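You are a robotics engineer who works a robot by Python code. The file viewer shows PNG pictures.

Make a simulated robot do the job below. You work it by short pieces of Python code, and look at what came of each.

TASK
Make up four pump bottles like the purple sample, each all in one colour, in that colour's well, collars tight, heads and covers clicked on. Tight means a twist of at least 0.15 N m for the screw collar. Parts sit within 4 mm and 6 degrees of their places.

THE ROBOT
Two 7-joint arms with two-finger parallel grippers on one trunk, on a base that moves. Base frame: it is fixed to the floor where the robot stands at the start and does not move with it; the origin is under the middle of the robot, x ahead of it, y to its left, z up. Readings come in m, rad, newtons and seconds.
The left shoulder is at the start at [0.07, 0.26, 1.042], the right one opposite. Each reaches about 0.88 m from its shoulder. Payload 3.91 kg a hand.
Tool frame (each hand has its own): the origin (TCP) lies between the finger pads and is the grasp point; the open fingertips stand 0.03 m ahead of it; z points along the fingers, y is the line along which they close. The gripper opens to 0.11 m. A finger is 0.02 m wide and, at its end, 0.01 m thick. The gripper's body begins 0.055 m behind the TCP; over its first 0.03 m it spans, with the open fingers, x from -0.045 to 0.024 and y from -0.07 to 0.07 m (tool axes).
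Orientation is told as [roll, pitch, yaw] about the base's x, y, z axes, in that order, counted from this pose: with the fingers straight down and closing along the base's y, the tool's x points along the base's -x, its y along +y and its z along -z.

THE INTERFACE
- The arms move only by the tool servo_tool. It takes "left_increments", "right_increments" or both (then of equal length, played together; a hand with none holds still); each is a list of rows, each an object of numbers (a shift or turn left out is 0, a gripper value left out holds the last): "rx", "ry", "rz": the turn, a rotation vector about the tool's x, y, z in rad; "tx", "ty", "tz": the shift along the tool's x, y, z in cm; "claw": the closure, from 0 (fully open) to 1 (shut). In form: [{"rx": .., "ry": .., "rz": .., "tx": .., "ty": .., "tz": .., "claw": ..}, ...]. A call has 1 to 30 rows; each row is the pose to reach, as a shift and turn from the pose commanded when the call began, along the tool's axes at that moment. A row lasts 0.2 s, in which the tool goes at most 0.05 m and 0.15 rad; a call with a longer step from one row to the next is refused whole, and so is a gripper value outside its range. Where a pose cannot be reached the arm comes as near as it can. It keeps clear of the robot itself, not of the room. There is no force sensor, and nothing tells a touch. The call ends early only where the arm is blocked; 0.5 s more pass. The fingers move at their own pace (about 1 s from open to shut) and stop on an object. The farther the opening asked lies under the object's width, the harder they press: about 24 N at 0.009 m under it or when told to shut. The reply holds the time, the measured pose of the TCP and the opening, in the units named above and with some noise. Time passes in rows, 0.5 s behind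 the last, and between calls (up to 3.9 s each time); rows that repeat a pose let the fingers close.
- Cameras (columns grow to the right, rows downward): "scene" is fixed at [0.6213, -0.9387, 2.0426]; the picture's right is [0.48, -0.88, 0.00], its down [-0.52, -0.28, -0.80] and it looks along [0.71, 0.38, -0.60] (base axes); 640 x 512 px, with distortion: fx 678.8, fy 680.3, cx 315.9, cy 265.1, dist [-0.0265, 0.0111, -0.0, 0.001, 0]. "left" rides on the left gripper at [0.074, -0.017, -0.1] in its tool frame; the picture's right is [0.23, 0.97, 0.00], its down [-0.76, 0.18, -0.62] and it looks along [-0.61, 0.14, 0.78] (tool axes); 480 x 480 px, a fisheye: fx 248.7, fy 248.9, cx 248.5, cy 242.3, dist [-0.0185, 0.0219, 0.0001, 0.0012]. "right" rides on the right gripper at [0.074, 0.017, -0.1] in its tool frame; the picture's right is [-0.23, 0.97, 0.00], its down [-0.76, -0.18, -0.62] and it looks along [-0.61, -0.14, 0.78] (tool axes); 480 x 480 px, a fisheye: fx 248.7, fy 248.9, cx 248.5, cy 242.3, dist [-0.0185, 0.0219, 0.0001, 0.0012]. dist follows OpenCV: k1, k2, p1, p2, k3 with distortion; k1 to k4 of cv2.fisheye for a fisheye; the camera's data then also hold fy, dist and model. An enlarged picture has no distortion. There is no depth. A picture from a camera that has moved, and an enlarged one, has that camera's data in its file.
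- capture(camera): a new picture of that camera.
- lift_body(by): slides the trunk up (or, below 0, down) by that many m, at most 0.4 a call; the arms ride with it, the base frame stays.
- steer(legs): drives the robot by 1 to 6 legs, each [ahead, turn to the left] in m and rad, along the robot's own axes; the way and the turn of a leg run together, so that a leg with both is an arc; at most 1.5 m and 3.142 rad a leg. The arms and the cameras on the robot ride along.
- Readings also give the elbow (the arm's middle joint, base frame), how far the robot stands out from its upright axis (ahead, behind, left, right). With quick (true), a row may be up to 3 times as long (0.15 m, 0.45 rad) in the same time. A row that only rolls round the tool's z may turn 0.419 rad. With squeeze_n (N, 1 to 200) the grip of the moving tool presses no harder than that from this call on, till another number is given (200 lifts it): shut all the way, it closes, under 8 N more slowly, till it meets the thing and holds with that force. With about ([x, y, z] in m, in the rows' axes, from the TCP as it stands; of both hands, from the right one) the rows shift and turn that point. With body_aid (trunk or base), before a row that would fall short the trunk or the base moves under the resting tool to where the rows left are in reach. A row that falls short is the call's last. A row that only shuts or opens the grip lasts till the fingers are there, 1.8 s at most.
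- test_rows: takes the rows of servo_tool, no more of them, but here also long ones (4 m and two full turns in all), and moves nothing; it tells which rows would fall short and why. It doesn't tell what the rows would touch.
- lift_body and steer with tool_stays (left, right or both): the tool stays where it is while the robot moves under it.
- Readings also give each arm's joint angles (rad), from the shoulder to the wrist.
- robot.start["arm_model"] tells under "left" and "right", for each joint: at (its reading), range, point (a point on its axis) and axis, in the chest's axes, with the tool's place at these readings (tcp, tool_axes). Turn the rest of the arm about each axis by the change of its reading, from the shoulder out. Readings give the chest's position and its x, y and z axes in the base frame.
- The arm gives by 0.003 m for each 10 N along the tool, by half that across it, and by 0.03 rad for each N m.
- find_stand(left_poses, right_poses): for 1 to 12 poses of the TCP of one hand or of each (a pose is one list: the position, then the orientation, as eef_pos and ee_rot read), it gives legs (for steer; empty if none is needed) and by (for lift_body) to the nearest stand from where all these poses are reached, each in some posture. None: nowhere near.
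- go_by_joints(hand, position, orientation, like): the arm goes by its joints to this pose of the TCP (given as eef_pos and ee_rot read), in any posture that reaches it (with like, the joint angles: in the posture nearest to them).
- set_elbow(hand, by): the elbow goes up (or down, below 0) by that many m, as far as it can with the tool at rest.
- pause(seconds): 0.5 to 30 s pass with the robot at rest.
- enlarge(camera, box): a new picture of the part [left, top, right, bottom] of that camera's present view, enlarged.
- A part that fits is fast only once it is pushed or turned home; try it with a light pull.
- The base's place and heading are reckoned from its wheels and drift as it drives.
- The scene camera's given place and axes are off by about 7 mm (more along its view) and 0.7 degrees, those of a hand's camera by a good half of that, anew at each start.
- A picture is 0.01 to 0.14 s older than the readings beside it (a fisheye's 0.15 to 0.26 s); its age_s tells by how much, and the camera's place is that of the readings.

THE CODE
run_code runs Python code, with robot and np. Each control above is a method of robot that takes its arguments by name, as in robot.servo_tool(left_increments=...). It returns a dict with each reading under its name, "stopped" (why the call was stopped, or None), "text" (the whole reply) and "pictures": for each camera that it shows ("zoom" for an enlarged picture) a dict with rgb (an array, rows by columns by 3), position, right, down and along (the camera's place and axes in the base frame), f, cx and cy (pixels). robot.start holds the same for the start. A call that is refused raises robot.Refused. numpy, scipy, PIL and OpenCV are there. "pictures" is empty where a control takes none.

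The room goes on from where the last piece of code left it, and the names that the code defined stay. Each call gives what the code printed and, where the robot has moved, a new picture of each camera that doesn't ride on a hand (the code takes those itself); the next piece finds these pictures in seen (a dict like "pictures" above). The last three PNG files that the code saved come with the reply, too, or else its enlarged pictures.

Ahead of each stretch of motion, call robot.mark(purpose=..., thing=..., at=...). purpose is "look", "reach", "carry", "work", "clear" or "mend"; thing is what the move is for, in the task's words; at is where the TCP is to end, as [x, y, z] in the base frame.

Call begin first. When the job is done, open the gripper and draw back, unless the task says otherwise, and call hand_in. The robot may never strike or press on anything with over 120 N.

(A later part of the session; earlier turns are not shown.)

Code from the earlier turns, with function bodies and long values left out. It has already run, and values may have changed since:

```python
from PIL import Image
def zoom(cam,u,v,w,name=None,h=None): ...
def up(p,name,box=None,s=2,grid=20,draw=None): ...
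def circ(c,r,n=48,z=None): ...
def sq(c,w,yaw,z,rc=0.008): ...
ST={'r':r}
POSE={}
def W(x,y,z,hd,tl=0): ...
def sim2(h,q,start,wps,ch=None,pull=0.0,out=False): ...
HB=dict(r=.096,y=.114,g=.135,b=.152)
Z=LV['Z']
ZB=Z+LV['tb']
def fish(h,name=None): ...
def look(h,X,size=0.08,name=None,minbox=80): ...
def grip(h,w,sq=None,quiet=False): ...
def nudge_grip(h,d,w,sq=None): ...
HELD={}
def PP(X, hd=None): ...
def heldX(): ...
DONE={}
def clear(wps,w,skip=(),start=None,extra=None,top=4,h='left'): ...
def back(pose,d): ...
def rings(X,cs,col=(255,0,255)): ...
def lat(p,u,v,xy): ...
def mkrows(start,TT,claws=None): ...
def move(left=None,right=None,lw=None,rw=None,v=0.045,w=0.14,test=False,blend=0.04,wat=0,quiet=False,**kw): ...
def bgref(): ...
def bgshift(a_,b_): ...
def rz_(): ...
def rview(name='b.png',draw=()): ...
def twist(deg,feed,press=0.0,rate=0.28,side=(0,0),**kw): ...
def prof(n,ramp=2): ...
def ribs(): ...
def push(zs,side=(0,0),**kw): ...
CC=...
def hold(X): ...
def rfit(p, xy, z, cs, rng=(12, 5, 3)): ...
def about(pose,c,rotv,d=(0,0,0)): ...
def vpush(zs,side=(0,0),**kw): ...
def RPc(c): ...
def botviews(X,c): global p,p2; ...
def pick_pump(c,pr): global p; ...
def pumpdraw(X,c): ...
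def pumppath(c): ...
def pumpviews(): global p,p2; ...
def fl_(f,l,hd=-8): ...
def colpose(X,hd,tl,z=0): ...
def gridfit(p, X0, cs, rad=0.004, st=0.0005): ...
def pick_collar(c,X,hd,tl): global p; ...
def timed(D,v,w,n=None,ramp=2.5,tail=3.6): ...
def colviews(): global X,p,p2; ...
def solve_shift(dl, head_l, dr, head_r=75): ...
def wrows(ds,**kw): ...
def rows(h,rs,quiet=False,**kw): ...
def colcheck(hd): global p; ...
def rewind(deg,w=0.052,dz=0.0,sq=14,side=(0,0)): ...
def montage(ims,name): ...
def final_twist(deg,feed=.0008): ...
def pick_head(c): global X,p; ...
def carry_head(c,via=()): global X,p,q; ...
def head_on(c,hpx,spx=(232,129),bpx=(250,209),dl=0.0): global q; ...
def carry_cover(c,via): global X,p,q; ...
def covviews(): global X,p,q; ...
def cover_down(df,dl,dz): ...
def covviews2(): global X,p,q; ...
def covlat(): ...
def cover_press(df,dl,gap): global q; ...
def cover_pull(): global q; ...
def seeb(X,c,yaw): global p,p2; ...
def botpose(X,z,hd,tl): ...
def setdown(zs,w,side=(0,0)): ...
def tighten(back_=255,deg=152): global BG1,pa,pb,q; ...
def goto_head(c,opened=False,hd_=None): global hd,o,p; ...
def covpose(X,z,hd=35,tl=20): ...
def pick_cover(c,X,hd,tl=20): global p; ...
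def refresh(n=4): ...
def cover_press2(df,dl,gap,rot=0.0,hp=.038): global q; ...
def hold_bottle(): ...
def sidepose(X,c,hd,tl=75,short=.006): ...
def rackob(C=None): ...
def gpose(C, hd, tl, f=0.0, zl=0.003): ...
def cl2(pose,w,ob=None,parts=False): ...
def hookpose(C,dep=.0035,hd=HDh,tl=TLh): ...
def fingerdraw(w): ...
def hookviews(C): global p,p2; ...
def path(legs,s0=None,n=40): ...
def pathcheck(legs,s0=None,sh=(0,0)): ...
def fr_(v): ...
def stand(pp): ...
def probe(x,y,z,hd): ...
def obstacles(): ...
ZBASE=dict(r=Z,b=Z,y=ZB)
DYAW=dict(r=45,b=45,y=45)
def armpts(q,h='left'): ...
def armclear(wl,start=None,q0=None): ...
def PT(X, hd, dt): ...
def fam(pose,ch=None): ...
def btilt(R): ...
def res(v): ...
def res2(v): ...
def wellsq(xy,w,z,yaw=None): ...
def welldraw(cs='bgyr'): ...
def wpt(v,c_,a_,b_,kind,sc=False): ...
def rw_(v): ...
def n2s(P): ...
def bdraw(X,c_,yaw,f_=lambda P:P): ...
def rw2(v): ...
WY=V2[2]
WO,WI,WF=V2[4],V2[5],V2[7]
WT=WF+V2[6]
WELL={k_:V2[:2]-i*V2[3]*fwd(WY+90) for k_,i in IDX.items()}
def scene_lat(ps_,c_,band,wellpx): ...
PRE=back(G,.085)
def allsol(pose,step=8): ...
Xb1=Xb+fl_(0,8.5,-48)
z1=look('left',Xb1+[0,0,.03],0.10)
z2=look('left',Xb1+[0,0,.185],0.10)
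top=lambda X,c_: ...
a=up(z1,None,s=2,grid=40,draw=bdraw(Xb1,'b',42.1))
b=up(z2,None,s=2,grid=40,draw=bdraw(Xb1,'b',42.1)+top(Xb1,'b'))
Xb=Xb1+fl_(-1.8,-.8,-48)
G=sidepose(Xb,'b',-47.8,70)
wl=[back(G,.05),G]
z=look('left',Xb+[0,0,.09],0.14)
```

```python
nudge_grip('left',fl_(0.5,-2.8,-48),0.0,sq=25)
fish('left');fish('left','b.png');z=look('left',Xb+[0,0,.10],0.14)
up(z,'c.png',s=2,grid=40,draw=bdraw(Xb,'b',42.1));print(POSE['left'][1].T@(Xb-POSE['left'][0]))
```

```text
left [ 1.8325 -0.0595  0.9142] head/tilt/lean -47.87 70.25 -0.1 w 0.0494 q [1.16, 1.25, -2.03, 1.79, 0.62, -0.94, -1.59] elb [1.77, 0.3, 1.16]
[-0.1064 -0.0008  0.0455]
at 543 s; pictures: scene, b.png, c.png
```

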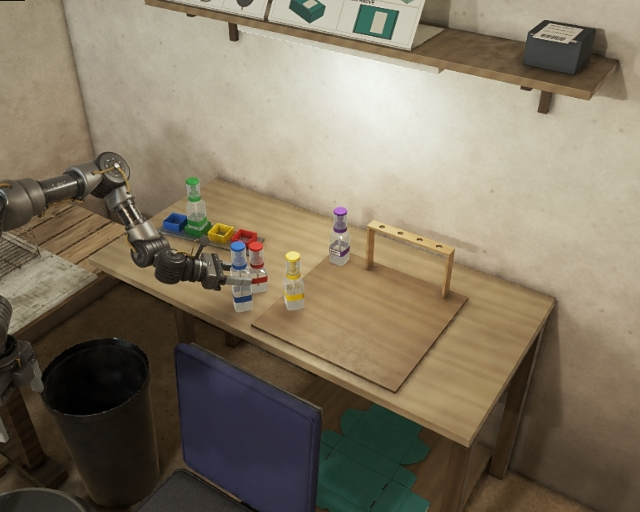

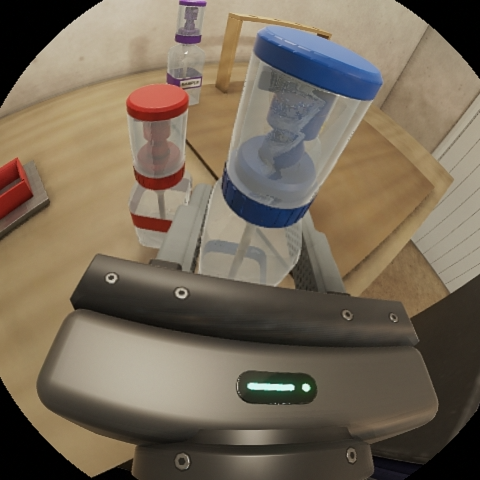

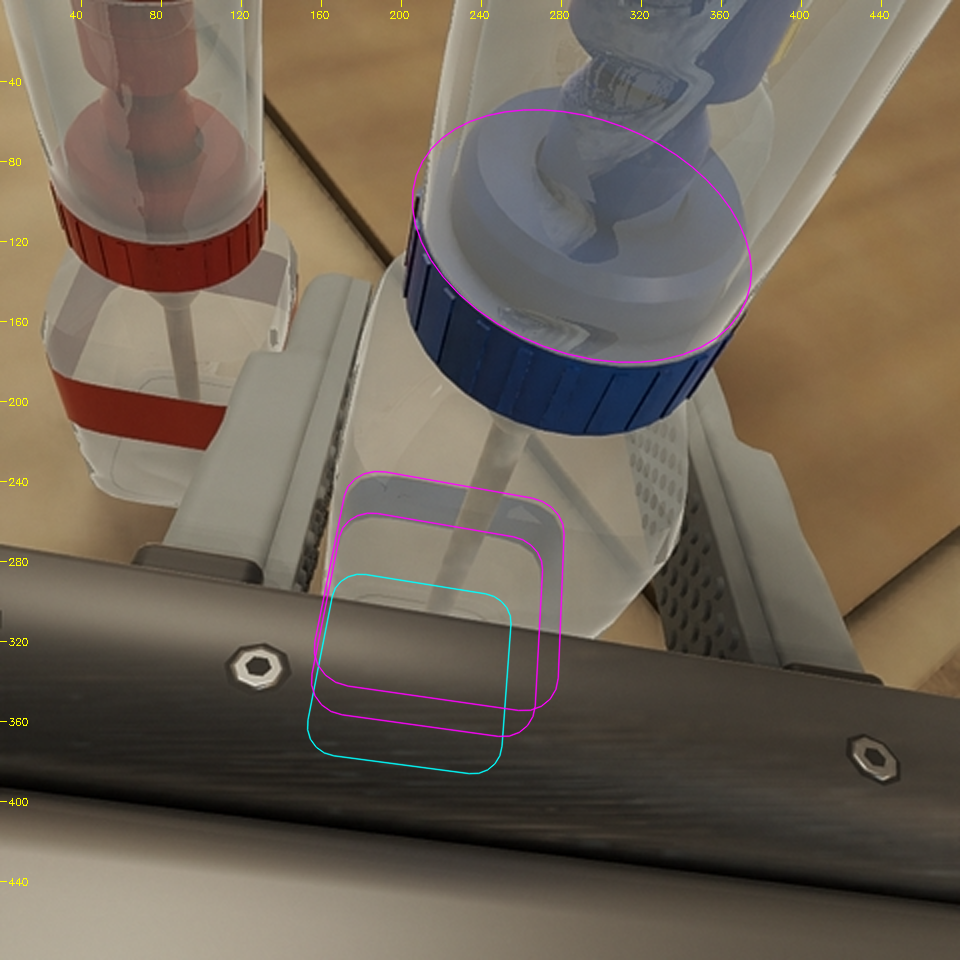

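```python
c='b';hold(Xb+fl_(0,.5,-48));HELD['off'][1]=0
bb=DONE.pop('b')
def botpts(c_):
    X=heldX();P=np.concatenate([sq(X[:2],.051,HELD['hd'],X[2]+z_,.008) for z_ in np.linspace(0,HB[c_]-.015,8)]+[circ(X+[0,0,HB[c_]+z_],.021,16) for z_ in (0,.03,.06)])
    return (P-POSE['left'][0])@POSE['left'][1]
Xw=np.r_[WELL['b'],WT+.012]
wl=[PP(Xb+[-.004,.012,.035],-47),PP([1.88,.17,.865],-20),PP([1.995,.335,.86],WY-1),PP(Xw,WY)]
print(clear(wl,.05,extra=botpts('b'),top=6),armclear(wl));move(left=wl,test=True)
```

```text
held at [-0.1064 -0.0004  0.0455]
[('table', 0), ('well_b', 14), ('done_g', 20), ('done_r', 29), ('well_g', 32), ('board', 39)] ('q end', [1.78, 1.95, -2.33, 1.54, 0.08, -0.91, -1.2], 'err 0.0056', 'min margin 0.01', [('backrest', 114), ('done_g', 125), ('table', 130)])
left 16 rows; sim [ 1.7759  1.949  -2.334   1.5395  0.0786 -0.908  -1.2033] 0.005607190136875169
every row is in reach
at 543 s; pictures: scene
```

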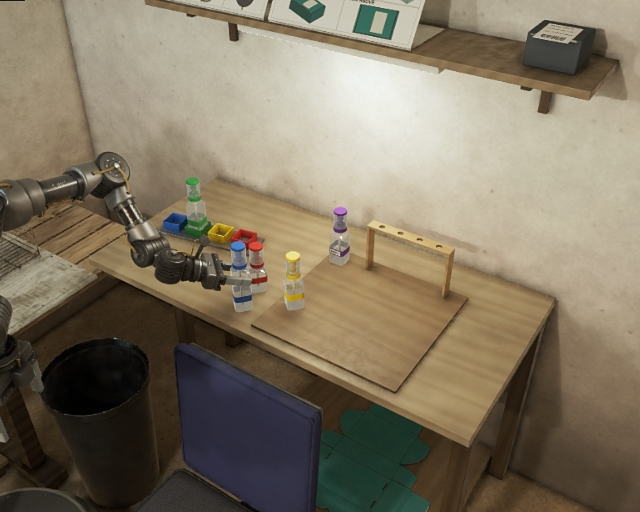

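```python
q_,e,Q=sim2('left',np.array(ST['r']['left_joint angles']),POSE['left'],wl,out=True);print(Q[::2].round(2))
for nm,w2 in {'a':[PP(Xb+[-.002,.012,.035],-46),PP([1.905,.13,.865],-22),PP([2.0,.335,.86],WY-1),PP(Xw,WY)],
 'b':[PP(Xb+[-.002,.012,.035],-46),PP([1.905,.12,.865],-18),PP([2.0,.335,.86],WY+3),PP(Xw,WY)],
 'c':[PP(Xb+[-.002,.012,.035],-46),PP([1.905,.13,.865],-30),PP([2.0,.335,.86],WY-3),PP(Xw,WY)]}.items():
    print(nm,clear(w2,.05,extra=botpts('b'),top=5),armclear(w2))
```

```text
[[ 1.17  1.26 -2.03  1.8   0.62 -0.95 -1.59]
 [ 1.21  1.36 -2.02  1.94  0.64 -1.03 -1.65]
 [ 1.16  1.43 -2.06  2.03  0.87 -1.11 -1.8 ]
 [ 1.1   1.48 -2.11  2.1   1.19 -1.17 -2.  ]
 [ 0.61  1.55 -1.69  2.15  1.38 -1.2  -2.11]
 [ 1.38  1.62 -2.51  2.14  1.46 -1.23 -2.1 ]
 [ 1.43  1.82 -2.41  2.08  0.95 -1.22 -1.74]
 [ 1.52  1.95 -2.33  1.99  0.55 -1.18 -1.48]
 [ 1.65  2.02 -2.29  1.85  0.25 -1.1  -1.32]
 [ 1.75  1.98 -2.31  1.62  0.11 -0.96 -1.23]
 [ 1.78  1.95 -2.33  1.54  0.08 -0.91 -1.2 ]]
a [('table', 0), ('well_b', 14), ('done_g', 20), ('done_r', 29), ('well_g', 32)] ('q end', [1.42, 1.86, -2.17, 1.54, 0.05, -0.92, -0.95], 'err 0.0001', 'min margin 0.39', [('backrest', 114), ('done_g', 125), ('table', 130)])
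b [('table', 0), ('well_b', 14), ('done_g', 20), ('done_r', 29), ('well_g', 32)] ('q end', [1.56, 1.89, -2.25, 1.54, 0.06, -0.91, -1.04], 'err 0.0001', 'min margin 0.32', [('backrest', 114), ('done_g', 125), ('table', 130)])
c [('table', 0), ('well_b', 14), ('done_g', 20), ('done_r', 29), ('well_g', 32)] ('q end', [1.36, 1.85, -2.14, 1.54, 0.05, -0.92, -0.92], 'err 0.0001', 'min margin 0.43', [('backrest', 114), ('done_g', 125), ('table', 130)])
at 543 s; pictures: none, as the robot has not moved
```

```python
wl=[PP(Xb+[-.002,.012,.035],-46),PP([1.905,.13,.865],-26),PP([2.0,.34,.86],WY-2),PP(Xw,WY)]
robot.mark(purpose='carry',thing='blue bottle',at=wl[-1][0].tolist())
move(left=wl,v=.042)
fish('left');fish('left','b.png');print(heldX())
z=look('left',np.r_[WELL['b'],WT]+fl_(0,-25,WY),0.2)
up(z,'c.png',s=2,grid=40,draw=bdraw(heldX(),'b',WY)+welldraw('bgy'));
ps=zoom('scene',186,208,80,'a.png')
```

```text
left n 17 err mm [-0.1  0.2  1.3] deg [ 0.09 -0.16 -0.3 ]
left [2.0793 0.3484 0.9629] head/tilt/lean 2.52 70.41 -0.08 w 0.0494 q [1.4, 1.87, -2.14, 1.55, 0.05, -0.92, -0.97] elb [1.73, 0.52, 1.23]
[2.0864 0.3489 0.8474]
at 546 s; pictures: scene, b.png, c.png, a.png
```

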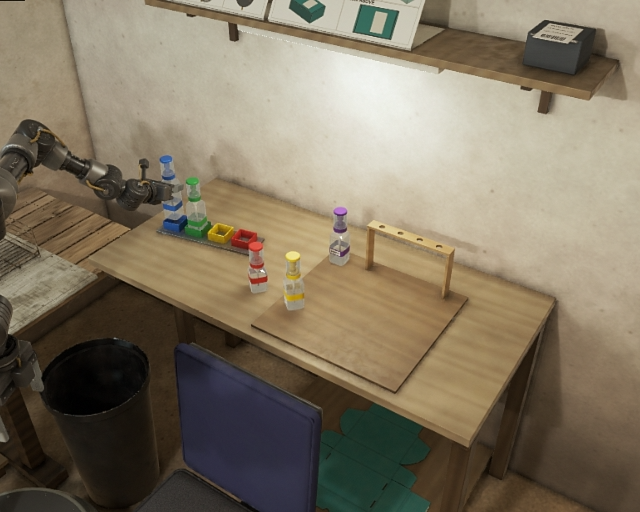

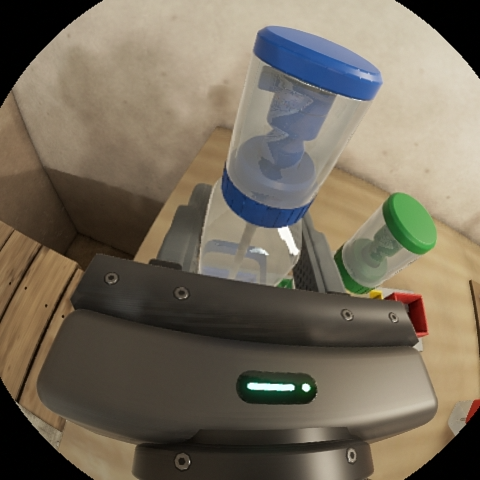

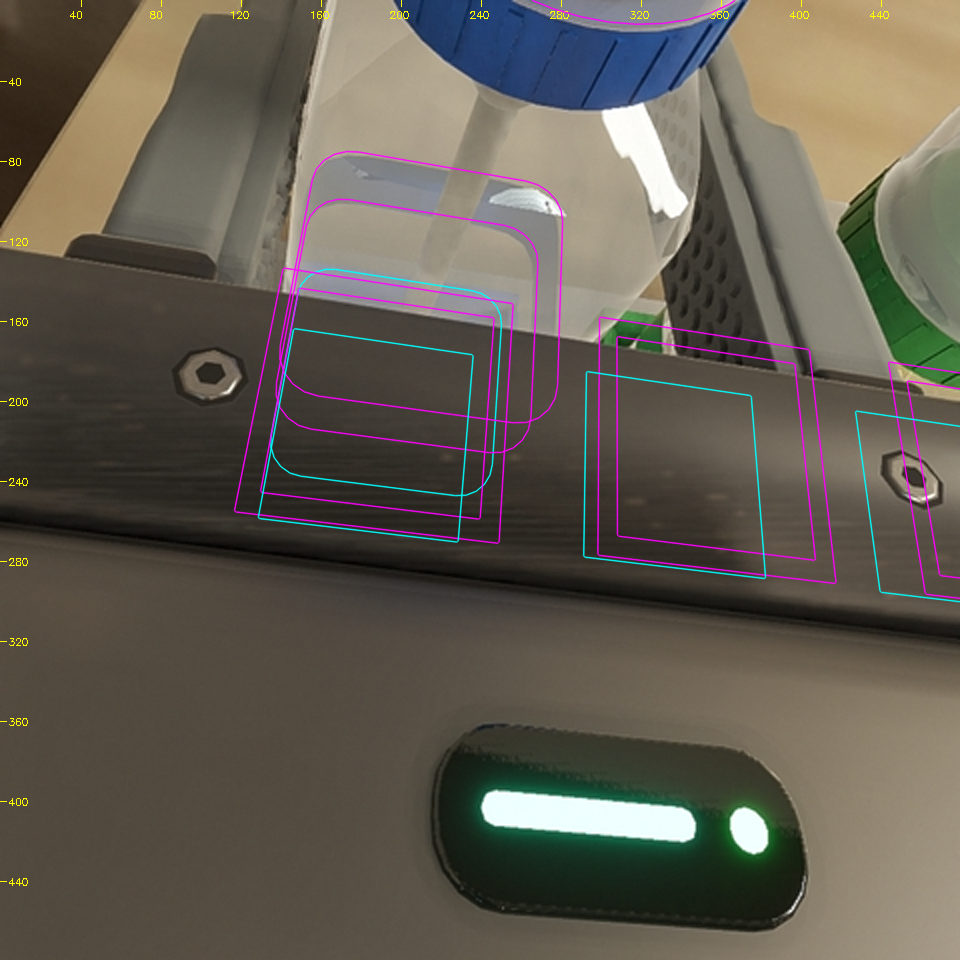

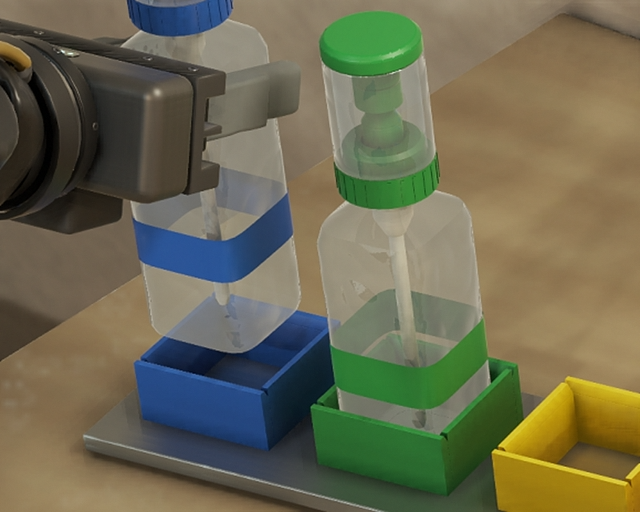

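```python
ps=zoom('scene',177,215,44)
Image.fromarray(ps['rgb']).resize((1280,1024),Image.LANCZOS).save('a.png')
z=look('left',np.r_[WELL['b'],WT]+fl_(30,-25,WY),0.10,minbox=60)
a=up(z,None,s=2,grid=40,draw=bdraw(heldX(),'b',WY)[1:]+[(wellsq(WELL[k_],WO,WT),(255,255,0)) for k_ in 'bg'])
Xg=np.r_[WELL['g']+fl_(-.6,-.2,WY)[:2],WF]
z2=look('left',Xg+[0,0,.14],0.14)
b=up(z2,None,s=2,grid=40,draw=rings(Xg+[0,0,HB['g']+.003],[(0.0206,0),(.0179,.0558),(.0199,.0538)])+welldraw('yr'))
montage([a,b],'c.png')
```

```text
at 546 s; pictures: a.png, c.png
```

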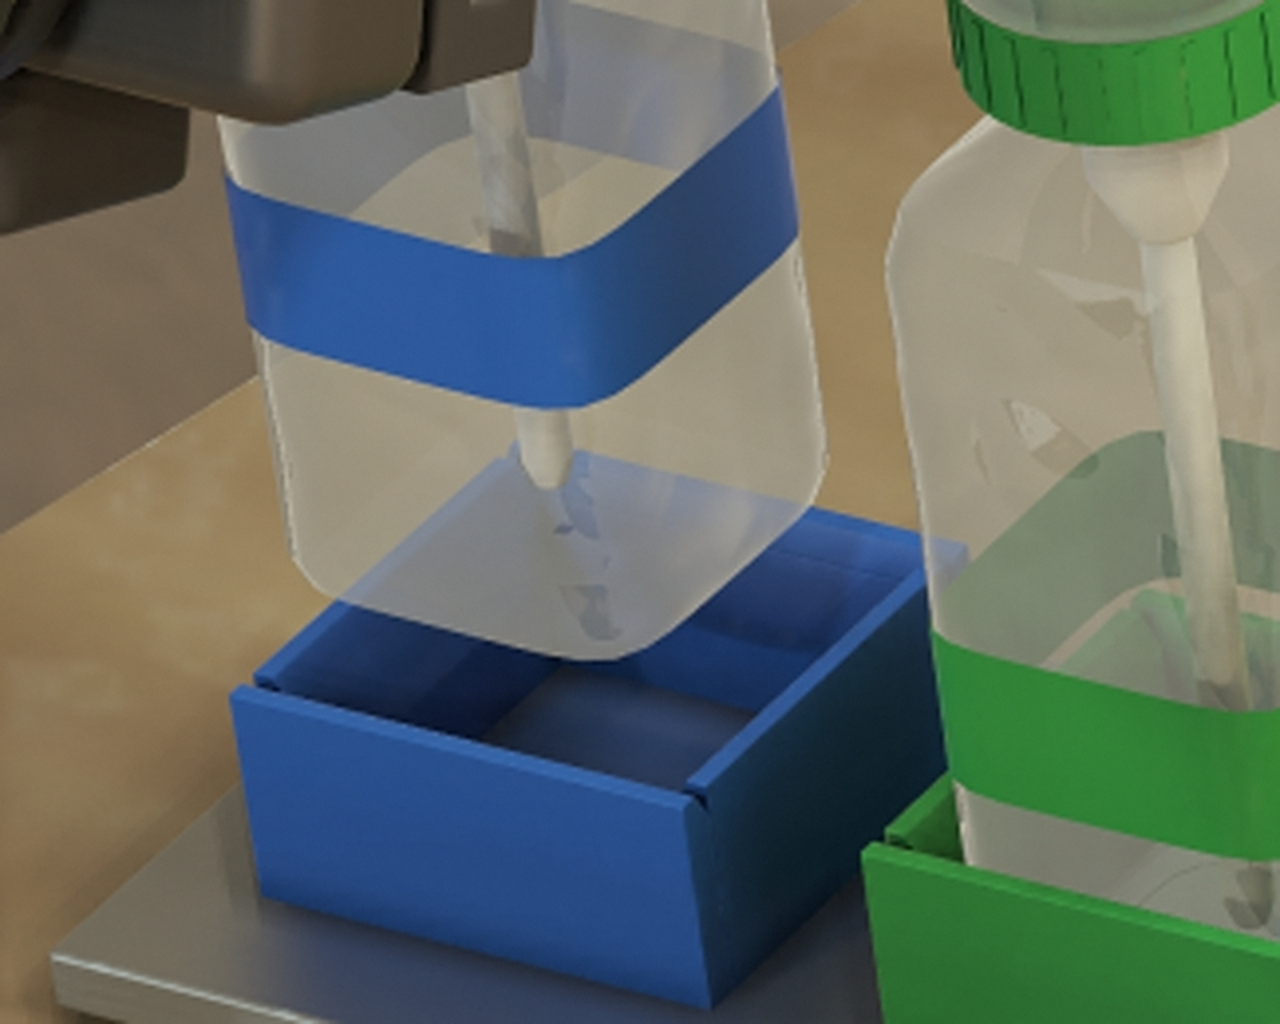

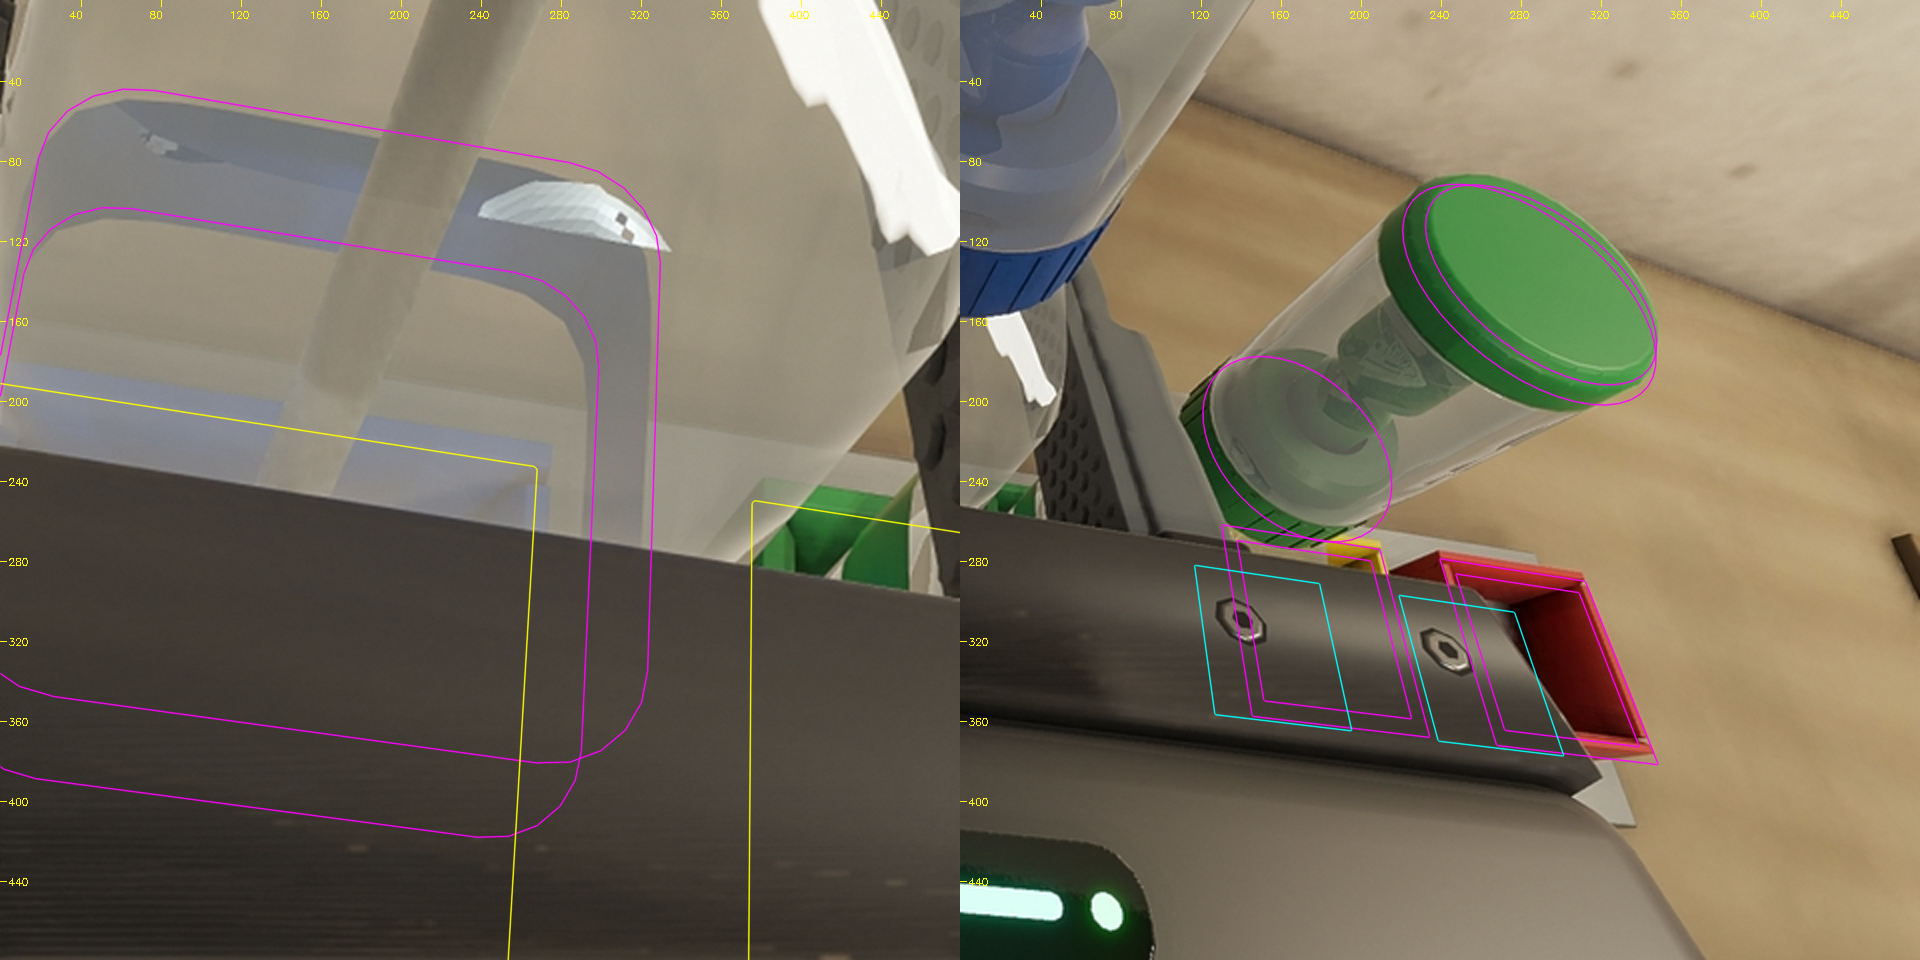

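```python
h2=lambda L:[(a/2,b/2) for a,b in L]
print(scene_lat(ps,'b',h2([(226,178),(779,85),(248,325),(799,235),(291,545),(826,455)]),h2([(231,690),(968,548)])))
print(scene_lat(ps,'b',h2([(226,178),(779,85)]),h2([(262,897),(968,548)])))
```

```text
well [(-40.3, 0.8359), (44.6, 0.8424)] bottle [(-31.9, 0.9031), (30.4, 0.9063), (-32.0, 0.8837), (30.4, 0.8864), (-31.1, 0.854), (30.0, 0.8569)]
[-2.9, -2.95, -2.7]
well [(-40.5, 0.8074), (44.6, 0.8424)] bottle [(-31.9, 0.9031), (30.4, 0.9063)]
[-2.8]
at 546 s; pictures: none, as the robot has not moved
```

```python
d=fl_(2.5,-1.8,WY)
robot.mark(purpose='carry',thing='blue bottle',at=(POSE['left'][0]+d+[0,0,WF-.8474]).tolist())
wrows([d*.7+[0,0,-.004],d+[0,0,-.010],d+[0,0,-.0125]])
ps=zoom('scene',177,215,44)
Image.fromarray(ps['rgb']).resize((1280,1024),Image.LANCZOS).save('a.png')
fish('left');print(heldX())
z=look('left',np.r_[WELL['b'],WT]+fl_(30,-25,WY),0.10,minbox=60)
up(z,'c.png',s=2,grid=40,draw=bdraw(heldX(),'b',WY)[1:]+[(wellsq(WELL[k_],WO,WT),(255,255,0)) for k_ in 'bg']);
```

```text
left [2.0823 0.3466 0.9515] head/tilt/lean 2.39 70.43 -0.05 w 0.0494 q [1.4, 1.83, -2.19, 1.52, 0.07, -0.91, -0.93] elb [1.74, 0.5, 1.23]
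right [ 1.0967 -0.0651  1.1322] head/tilt/lean 105.03 0.06 -0.1 w 0.1099 q [2.2, 0.4, -1.71, 2.32, -1.24, 0.5, -2.75] elb [0.86, -0.12, 1.44]
[2.0895 0.347  0.836 ]
at 547 s; pictures: scene, a.png, c.png
```

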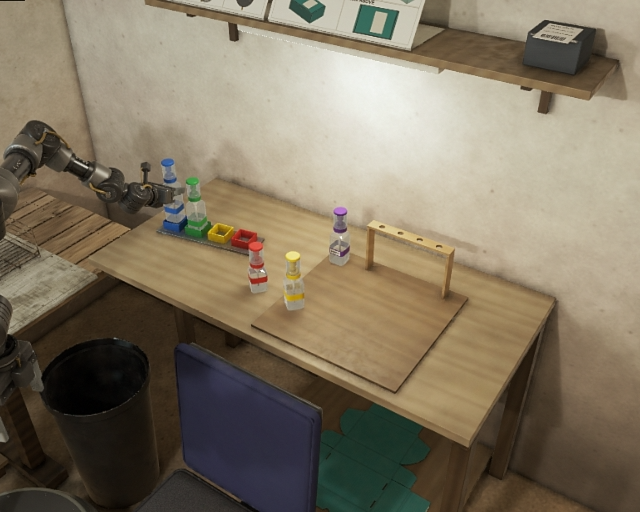

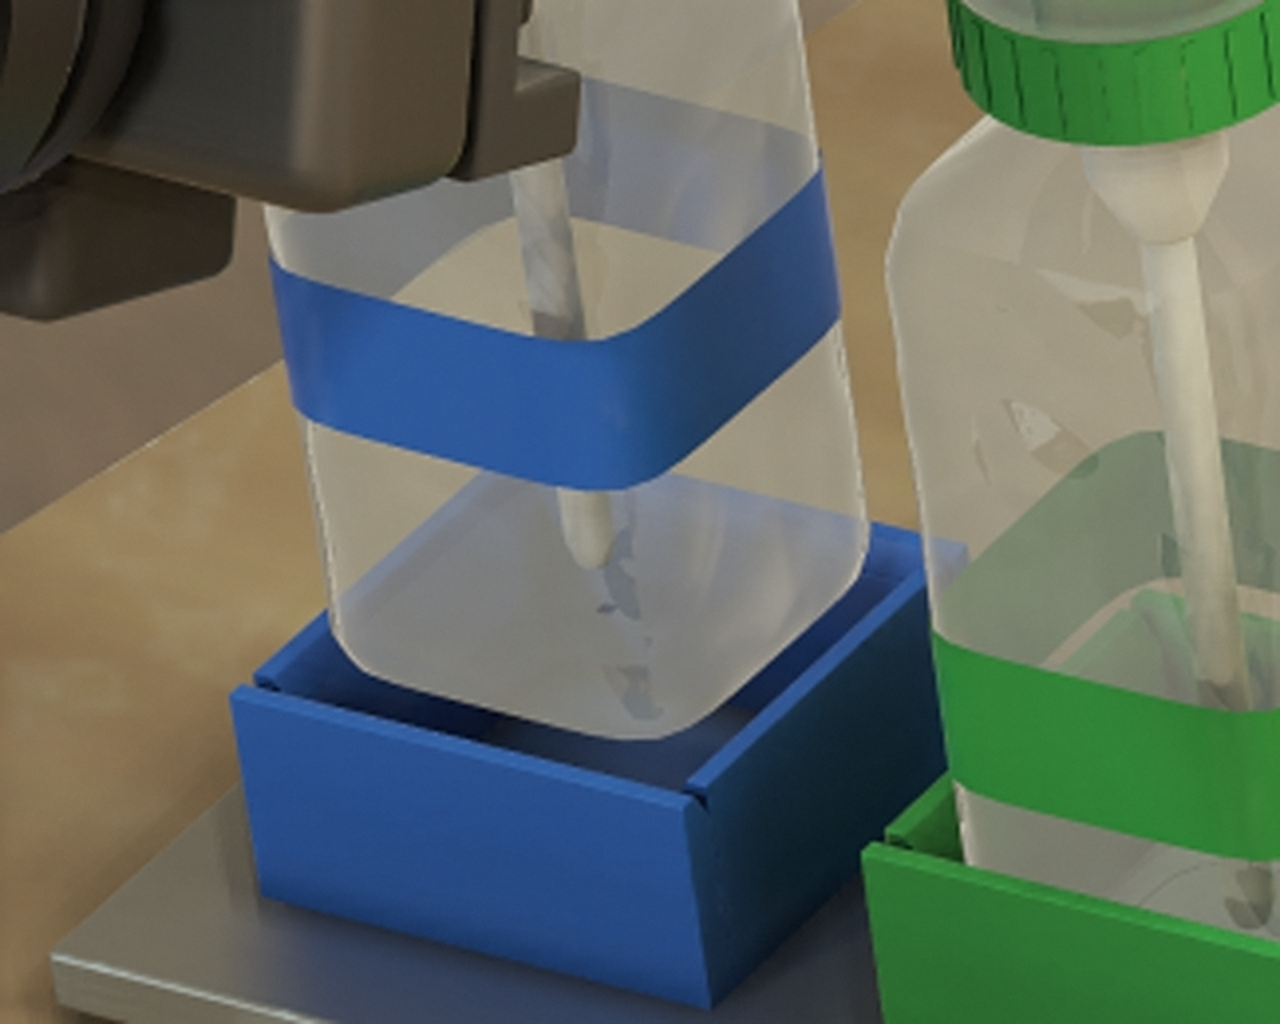

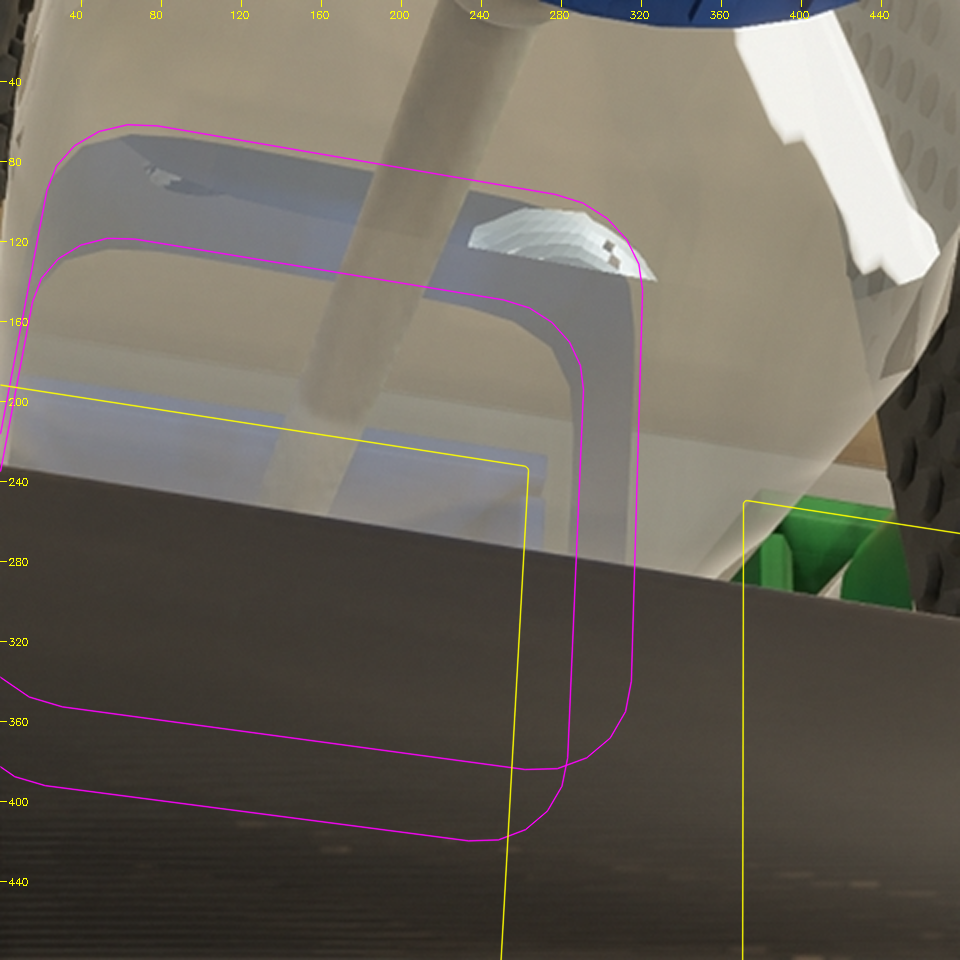

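```python
print(scene_lat(ps,'b',h2([(270,260),(821,167),(292,405),(841,315)]),h2([(231,690),(968,548)])))
```

```text
well [(-40.3, 0.8359), (44.6, 0.8424)] bottle [(-28.5, 0.8917), (33.9, 0.895), (-28.6, 0.8724), (33.8, 0.8753)]
[0.55, 0.45]
at 547 s; pictures: none, as the robot has not moved
```

```python
d=fl_(-.8,-.1,WY)
wrows([d+[0,0,-z_] for z_ in (.004,.010,.017,.024,.028,.030)])
ps=zoom('scene',186,208,80)
Image.fromarray(ps['rgb']).resize((1280,1024),Image.LANCZOS).save('a.png');fish('left');print(heldX())
```

```text
left [2.0807 0.3451 0.9247] head/tilt/lean 2.56 70.53 -0.03 w 0.0494 q [1.23, 1.74, -2.2, 1.46, 0.11, -0.92, -0.77] elb [1.76, 0.47, 1.23]
right [ 1.0952 -0.0658  1.132 ] head/tilt/lean 105.04 0.09 0.06 w 0.1099 q [2.2, 0.4, -1.71, 2.32, -1.24, 0.5, -2.75] elb [0.86, -0.12, 1.45]
[2.0881 0.3455 0.8092]
at 549 s; pictures: scene, a.png
```

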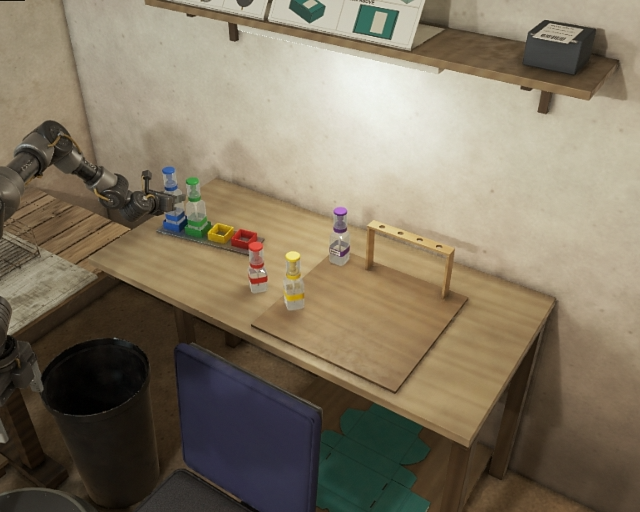

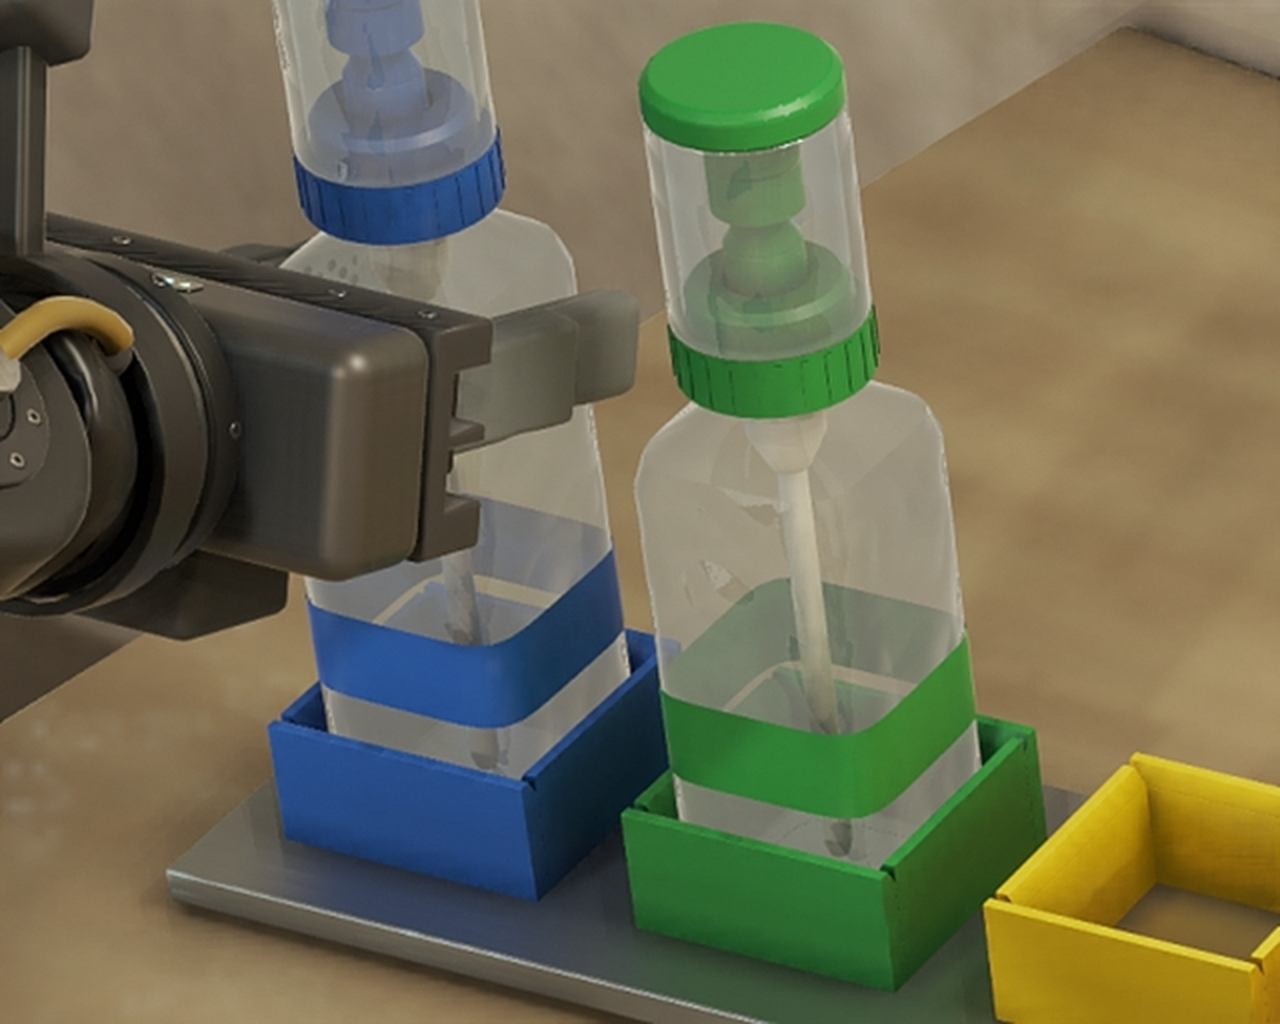

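```python
DONE['b']=WELL['b'].copy();ZBASE['b']=WF;DYAW['b']=WY
c='r';Xr=np.r_[DONE['r'],Z];G=sidepose(Xr,'r',-47.8,68);PRE=back(G,.085)
B1=back(POSE['left'],.075)
wl=[B1,W(1.93,.19,.935,-24,69),PRE]
print(clear(wl,.066,top=5),armclear(wl),clear([G],.082,start=PRE,top=5));move(left=wl,test=True)
print(clear([sidepose(np.r_[WELL['r'],WF],'r',WY,68)],.066,start=False,top=6))
```

```text
[('done_b', 4), ('done_g', 4), ('done_r', 31), ('table', 69), ('well_b', 74)] ('q end', [1.07, 1.37, -2.02, 1.74, 0.61, -0.77, -1.52], 'err 0.0001', 'min margin 0.38', [('table', 101), ('done_b', 109), ('done_g', 127)]) [('done_r', 15), ('table', 37), ('board', 45), ('done_y', 51), ('well_r', 118)]
left 14 rows; sim [ 1.0687  1.3734 -2.022   1.7353  0.6123 -0.77   -1.5172] 0.00014859638468401993
every row is in reach
[('well_r', 12), ('well_y', 16), ('table', 44), ('done_r', 60), ('done_g', 82), ('well_g', 84)]
at 549 s; pictures: scene
```

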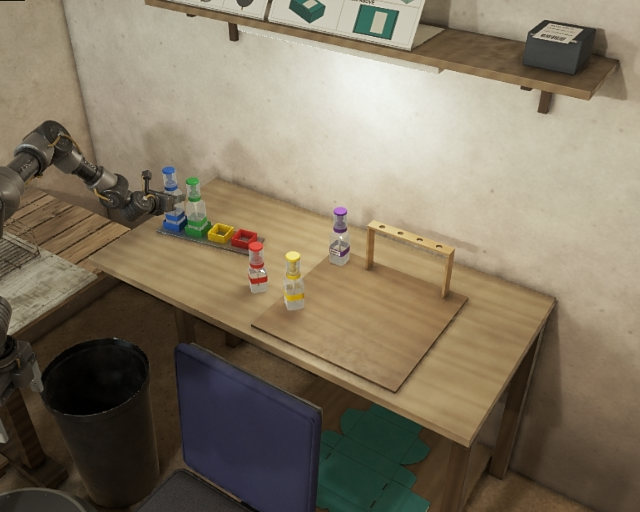

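```python
robot.mark(purpose='clear',thing='blue bottle',at=back(POSE['left'],.095)[0].tolist())
grip('left',.061)
B1=back(POSE['left'],.095);wl=[B1,W(1.925,.19,.935,-24,69),PRE]
print(clear(wl,.061,top=4),armclear(wl))
robot.mark(purpose='reach',thing='red bottle',at=PRE[0].tolist())
move(left=wl,lw=.086,wat=.45,blend=.035)
fish('left');fish('left','b.png')
z1=look('left',Xr+[0,0,.03],0.10);z2=look('left',Xr+[0,0,.125],0.10)
a=up(z1,None,s=2,grid=40,draw=bdraw(Xr,'r',42.1));b=up(z2,None,s=2,grid=40,draw=bdraw(Xr,'r',42.1)+rings(Xr+[0,0,HB['r']+.003],CC))
montage([a,b],'c.png')
```

```text
left [2.0808 0.3457 0.9214] head/tilt/lean 2.51 69.98 -0.21 w 0.0606 q [1.23, 1.74, -2.19, 1.46, 0.09, -0.91, -0.76] elb [1.75, 0.47, 1.23]
[('done_b', 2), ('done_g', 7), ('done_r', 30), ('table', 69)] ('q end', [1.05, 1.37, -2.0, 1.73, 0.61, -0.77, -1.52], 'err 0.0002', 'min margin 0.37', [('table', 101), ('done_b', 109), ('done_g', 126)])
left n 14 err mm [ 3.1 -1.   0.7] deg [-0.03  0.    0.04]
left [1.8791 0.0038 0.8891] head/tilt/lean -47.76 68.02 0.02 w 0.0857 q [1.04, 1.38, -1.99, 1.73, 0.6, -0.77, -1.52] elb [1.78, 0.35, 1.17]
at 553 s; pictures: scene, b.png, c.png
```

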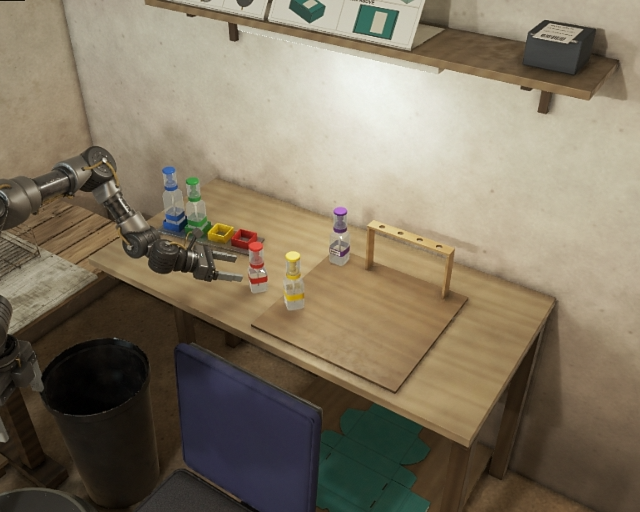

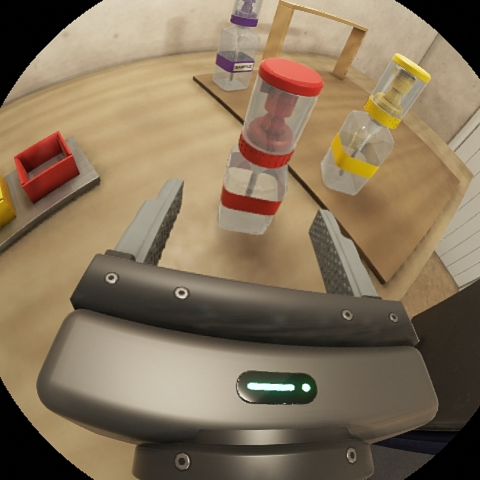

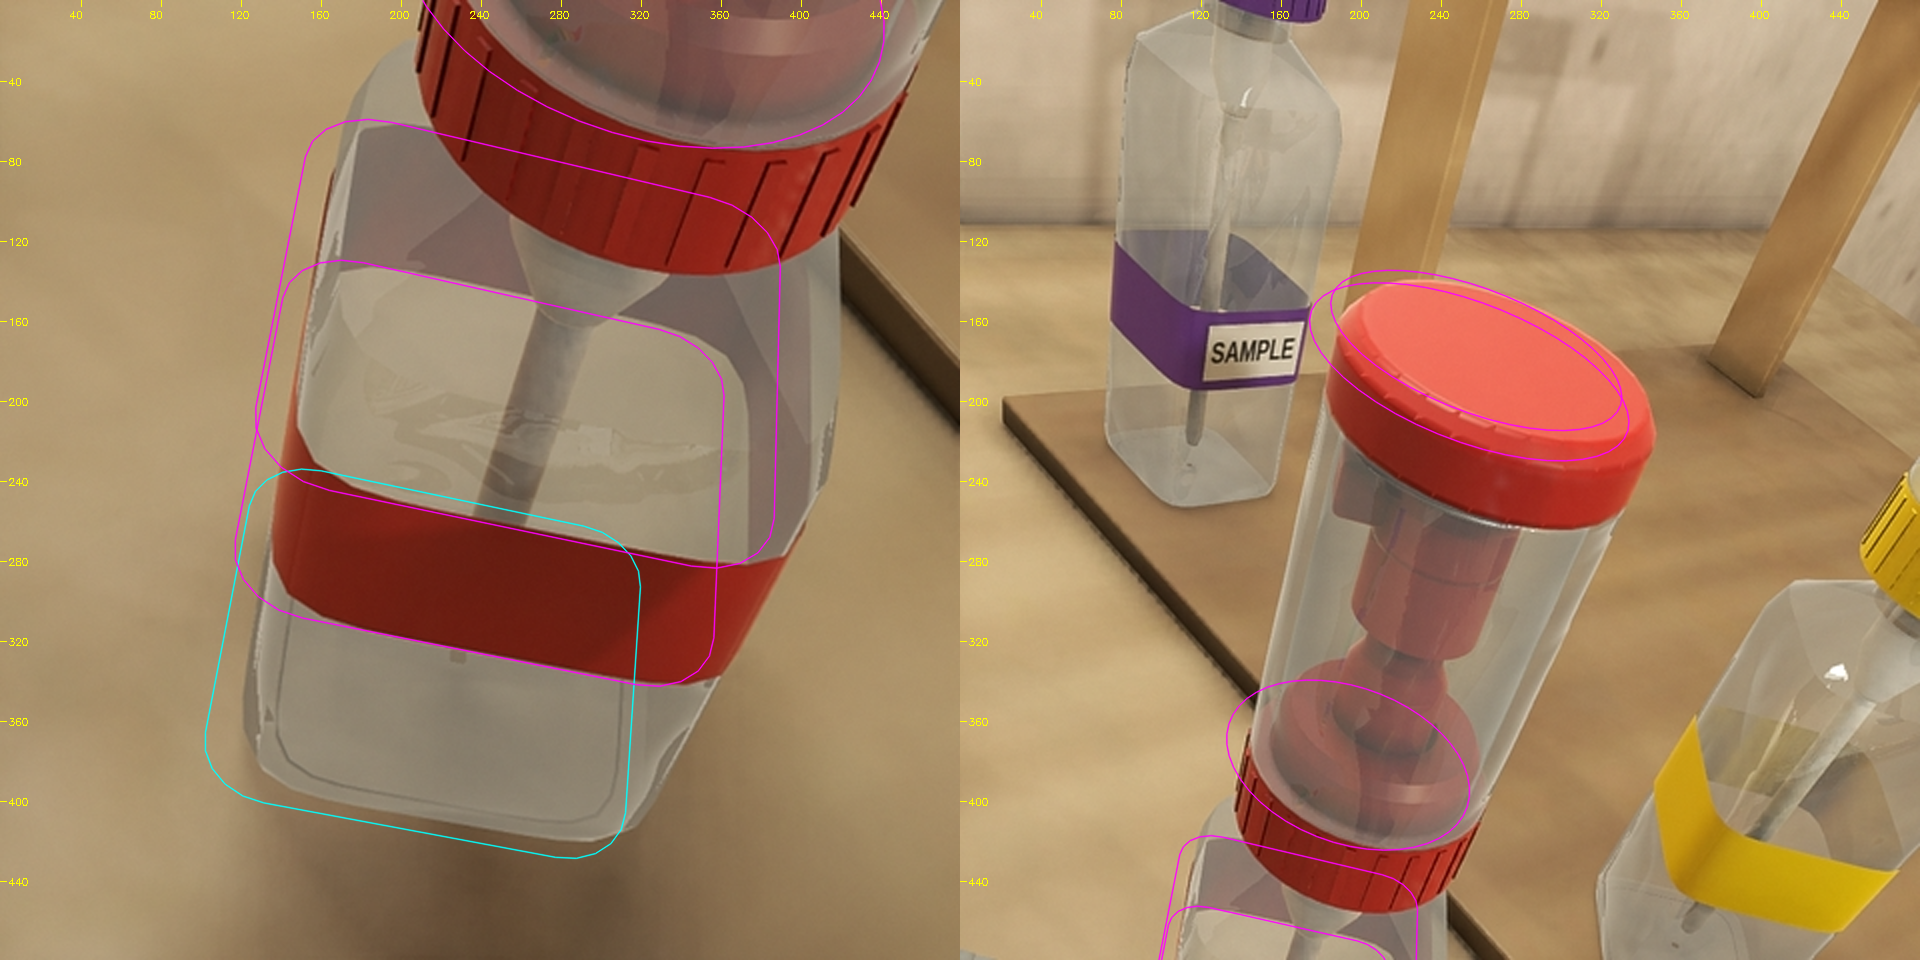

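```python
Xr=Xr+fl_(-.2,-3.6,-48);DONE['r']=Xr[:2].copy()
Xy=np.r_[DONE['y'],ZB];zy=look('left',Xy+[0,0,.05],0.12);a=up(zy,None,s=2,grid=40,draw=bdraw(Xy,'y',42.1))
G=sidepose(Xr,'r',-47.8,68)
wl=[back(G,.05),G];print(clear(wl,.080))
robot.mark(purpose='reach',thing='red bottle',at=G[0].tolist())
move(left=wl,lw=.076,blend=.02)
fish('left');fish('left','b.png');z=look('left',Xr+[0,0,.06],0.14)
b=up(z,None,s=2,grid=40,draw=bdraw(Xr,'r',42.1));montage([a,b],'c.png');print(POSE['left'][1].T@(Xr-POSE['left'][0]))
ps=zoom('scene',200,205,110,'a.png')
```

```text
[('done_r', 14), ('table', 37), ('board', 44), ('done_y', 49)]
left n 6 err mm [-0.   1.1  0.5] deg [-0.06  0.04  0.04]
left [ 1.9261 -0.0548  0.8571] head/tilt/lean -47.76 68.02 0.07 w 0.0754 q [1.04, 1.21, -1.92, 1.39, 0.42, -0.63, -1.33] elb [1.77, 0.29, 1.14]
[-0.0517  0.0006  0.0278]
at 554 s; pictures: scene, b.png, c.png, a.png
```

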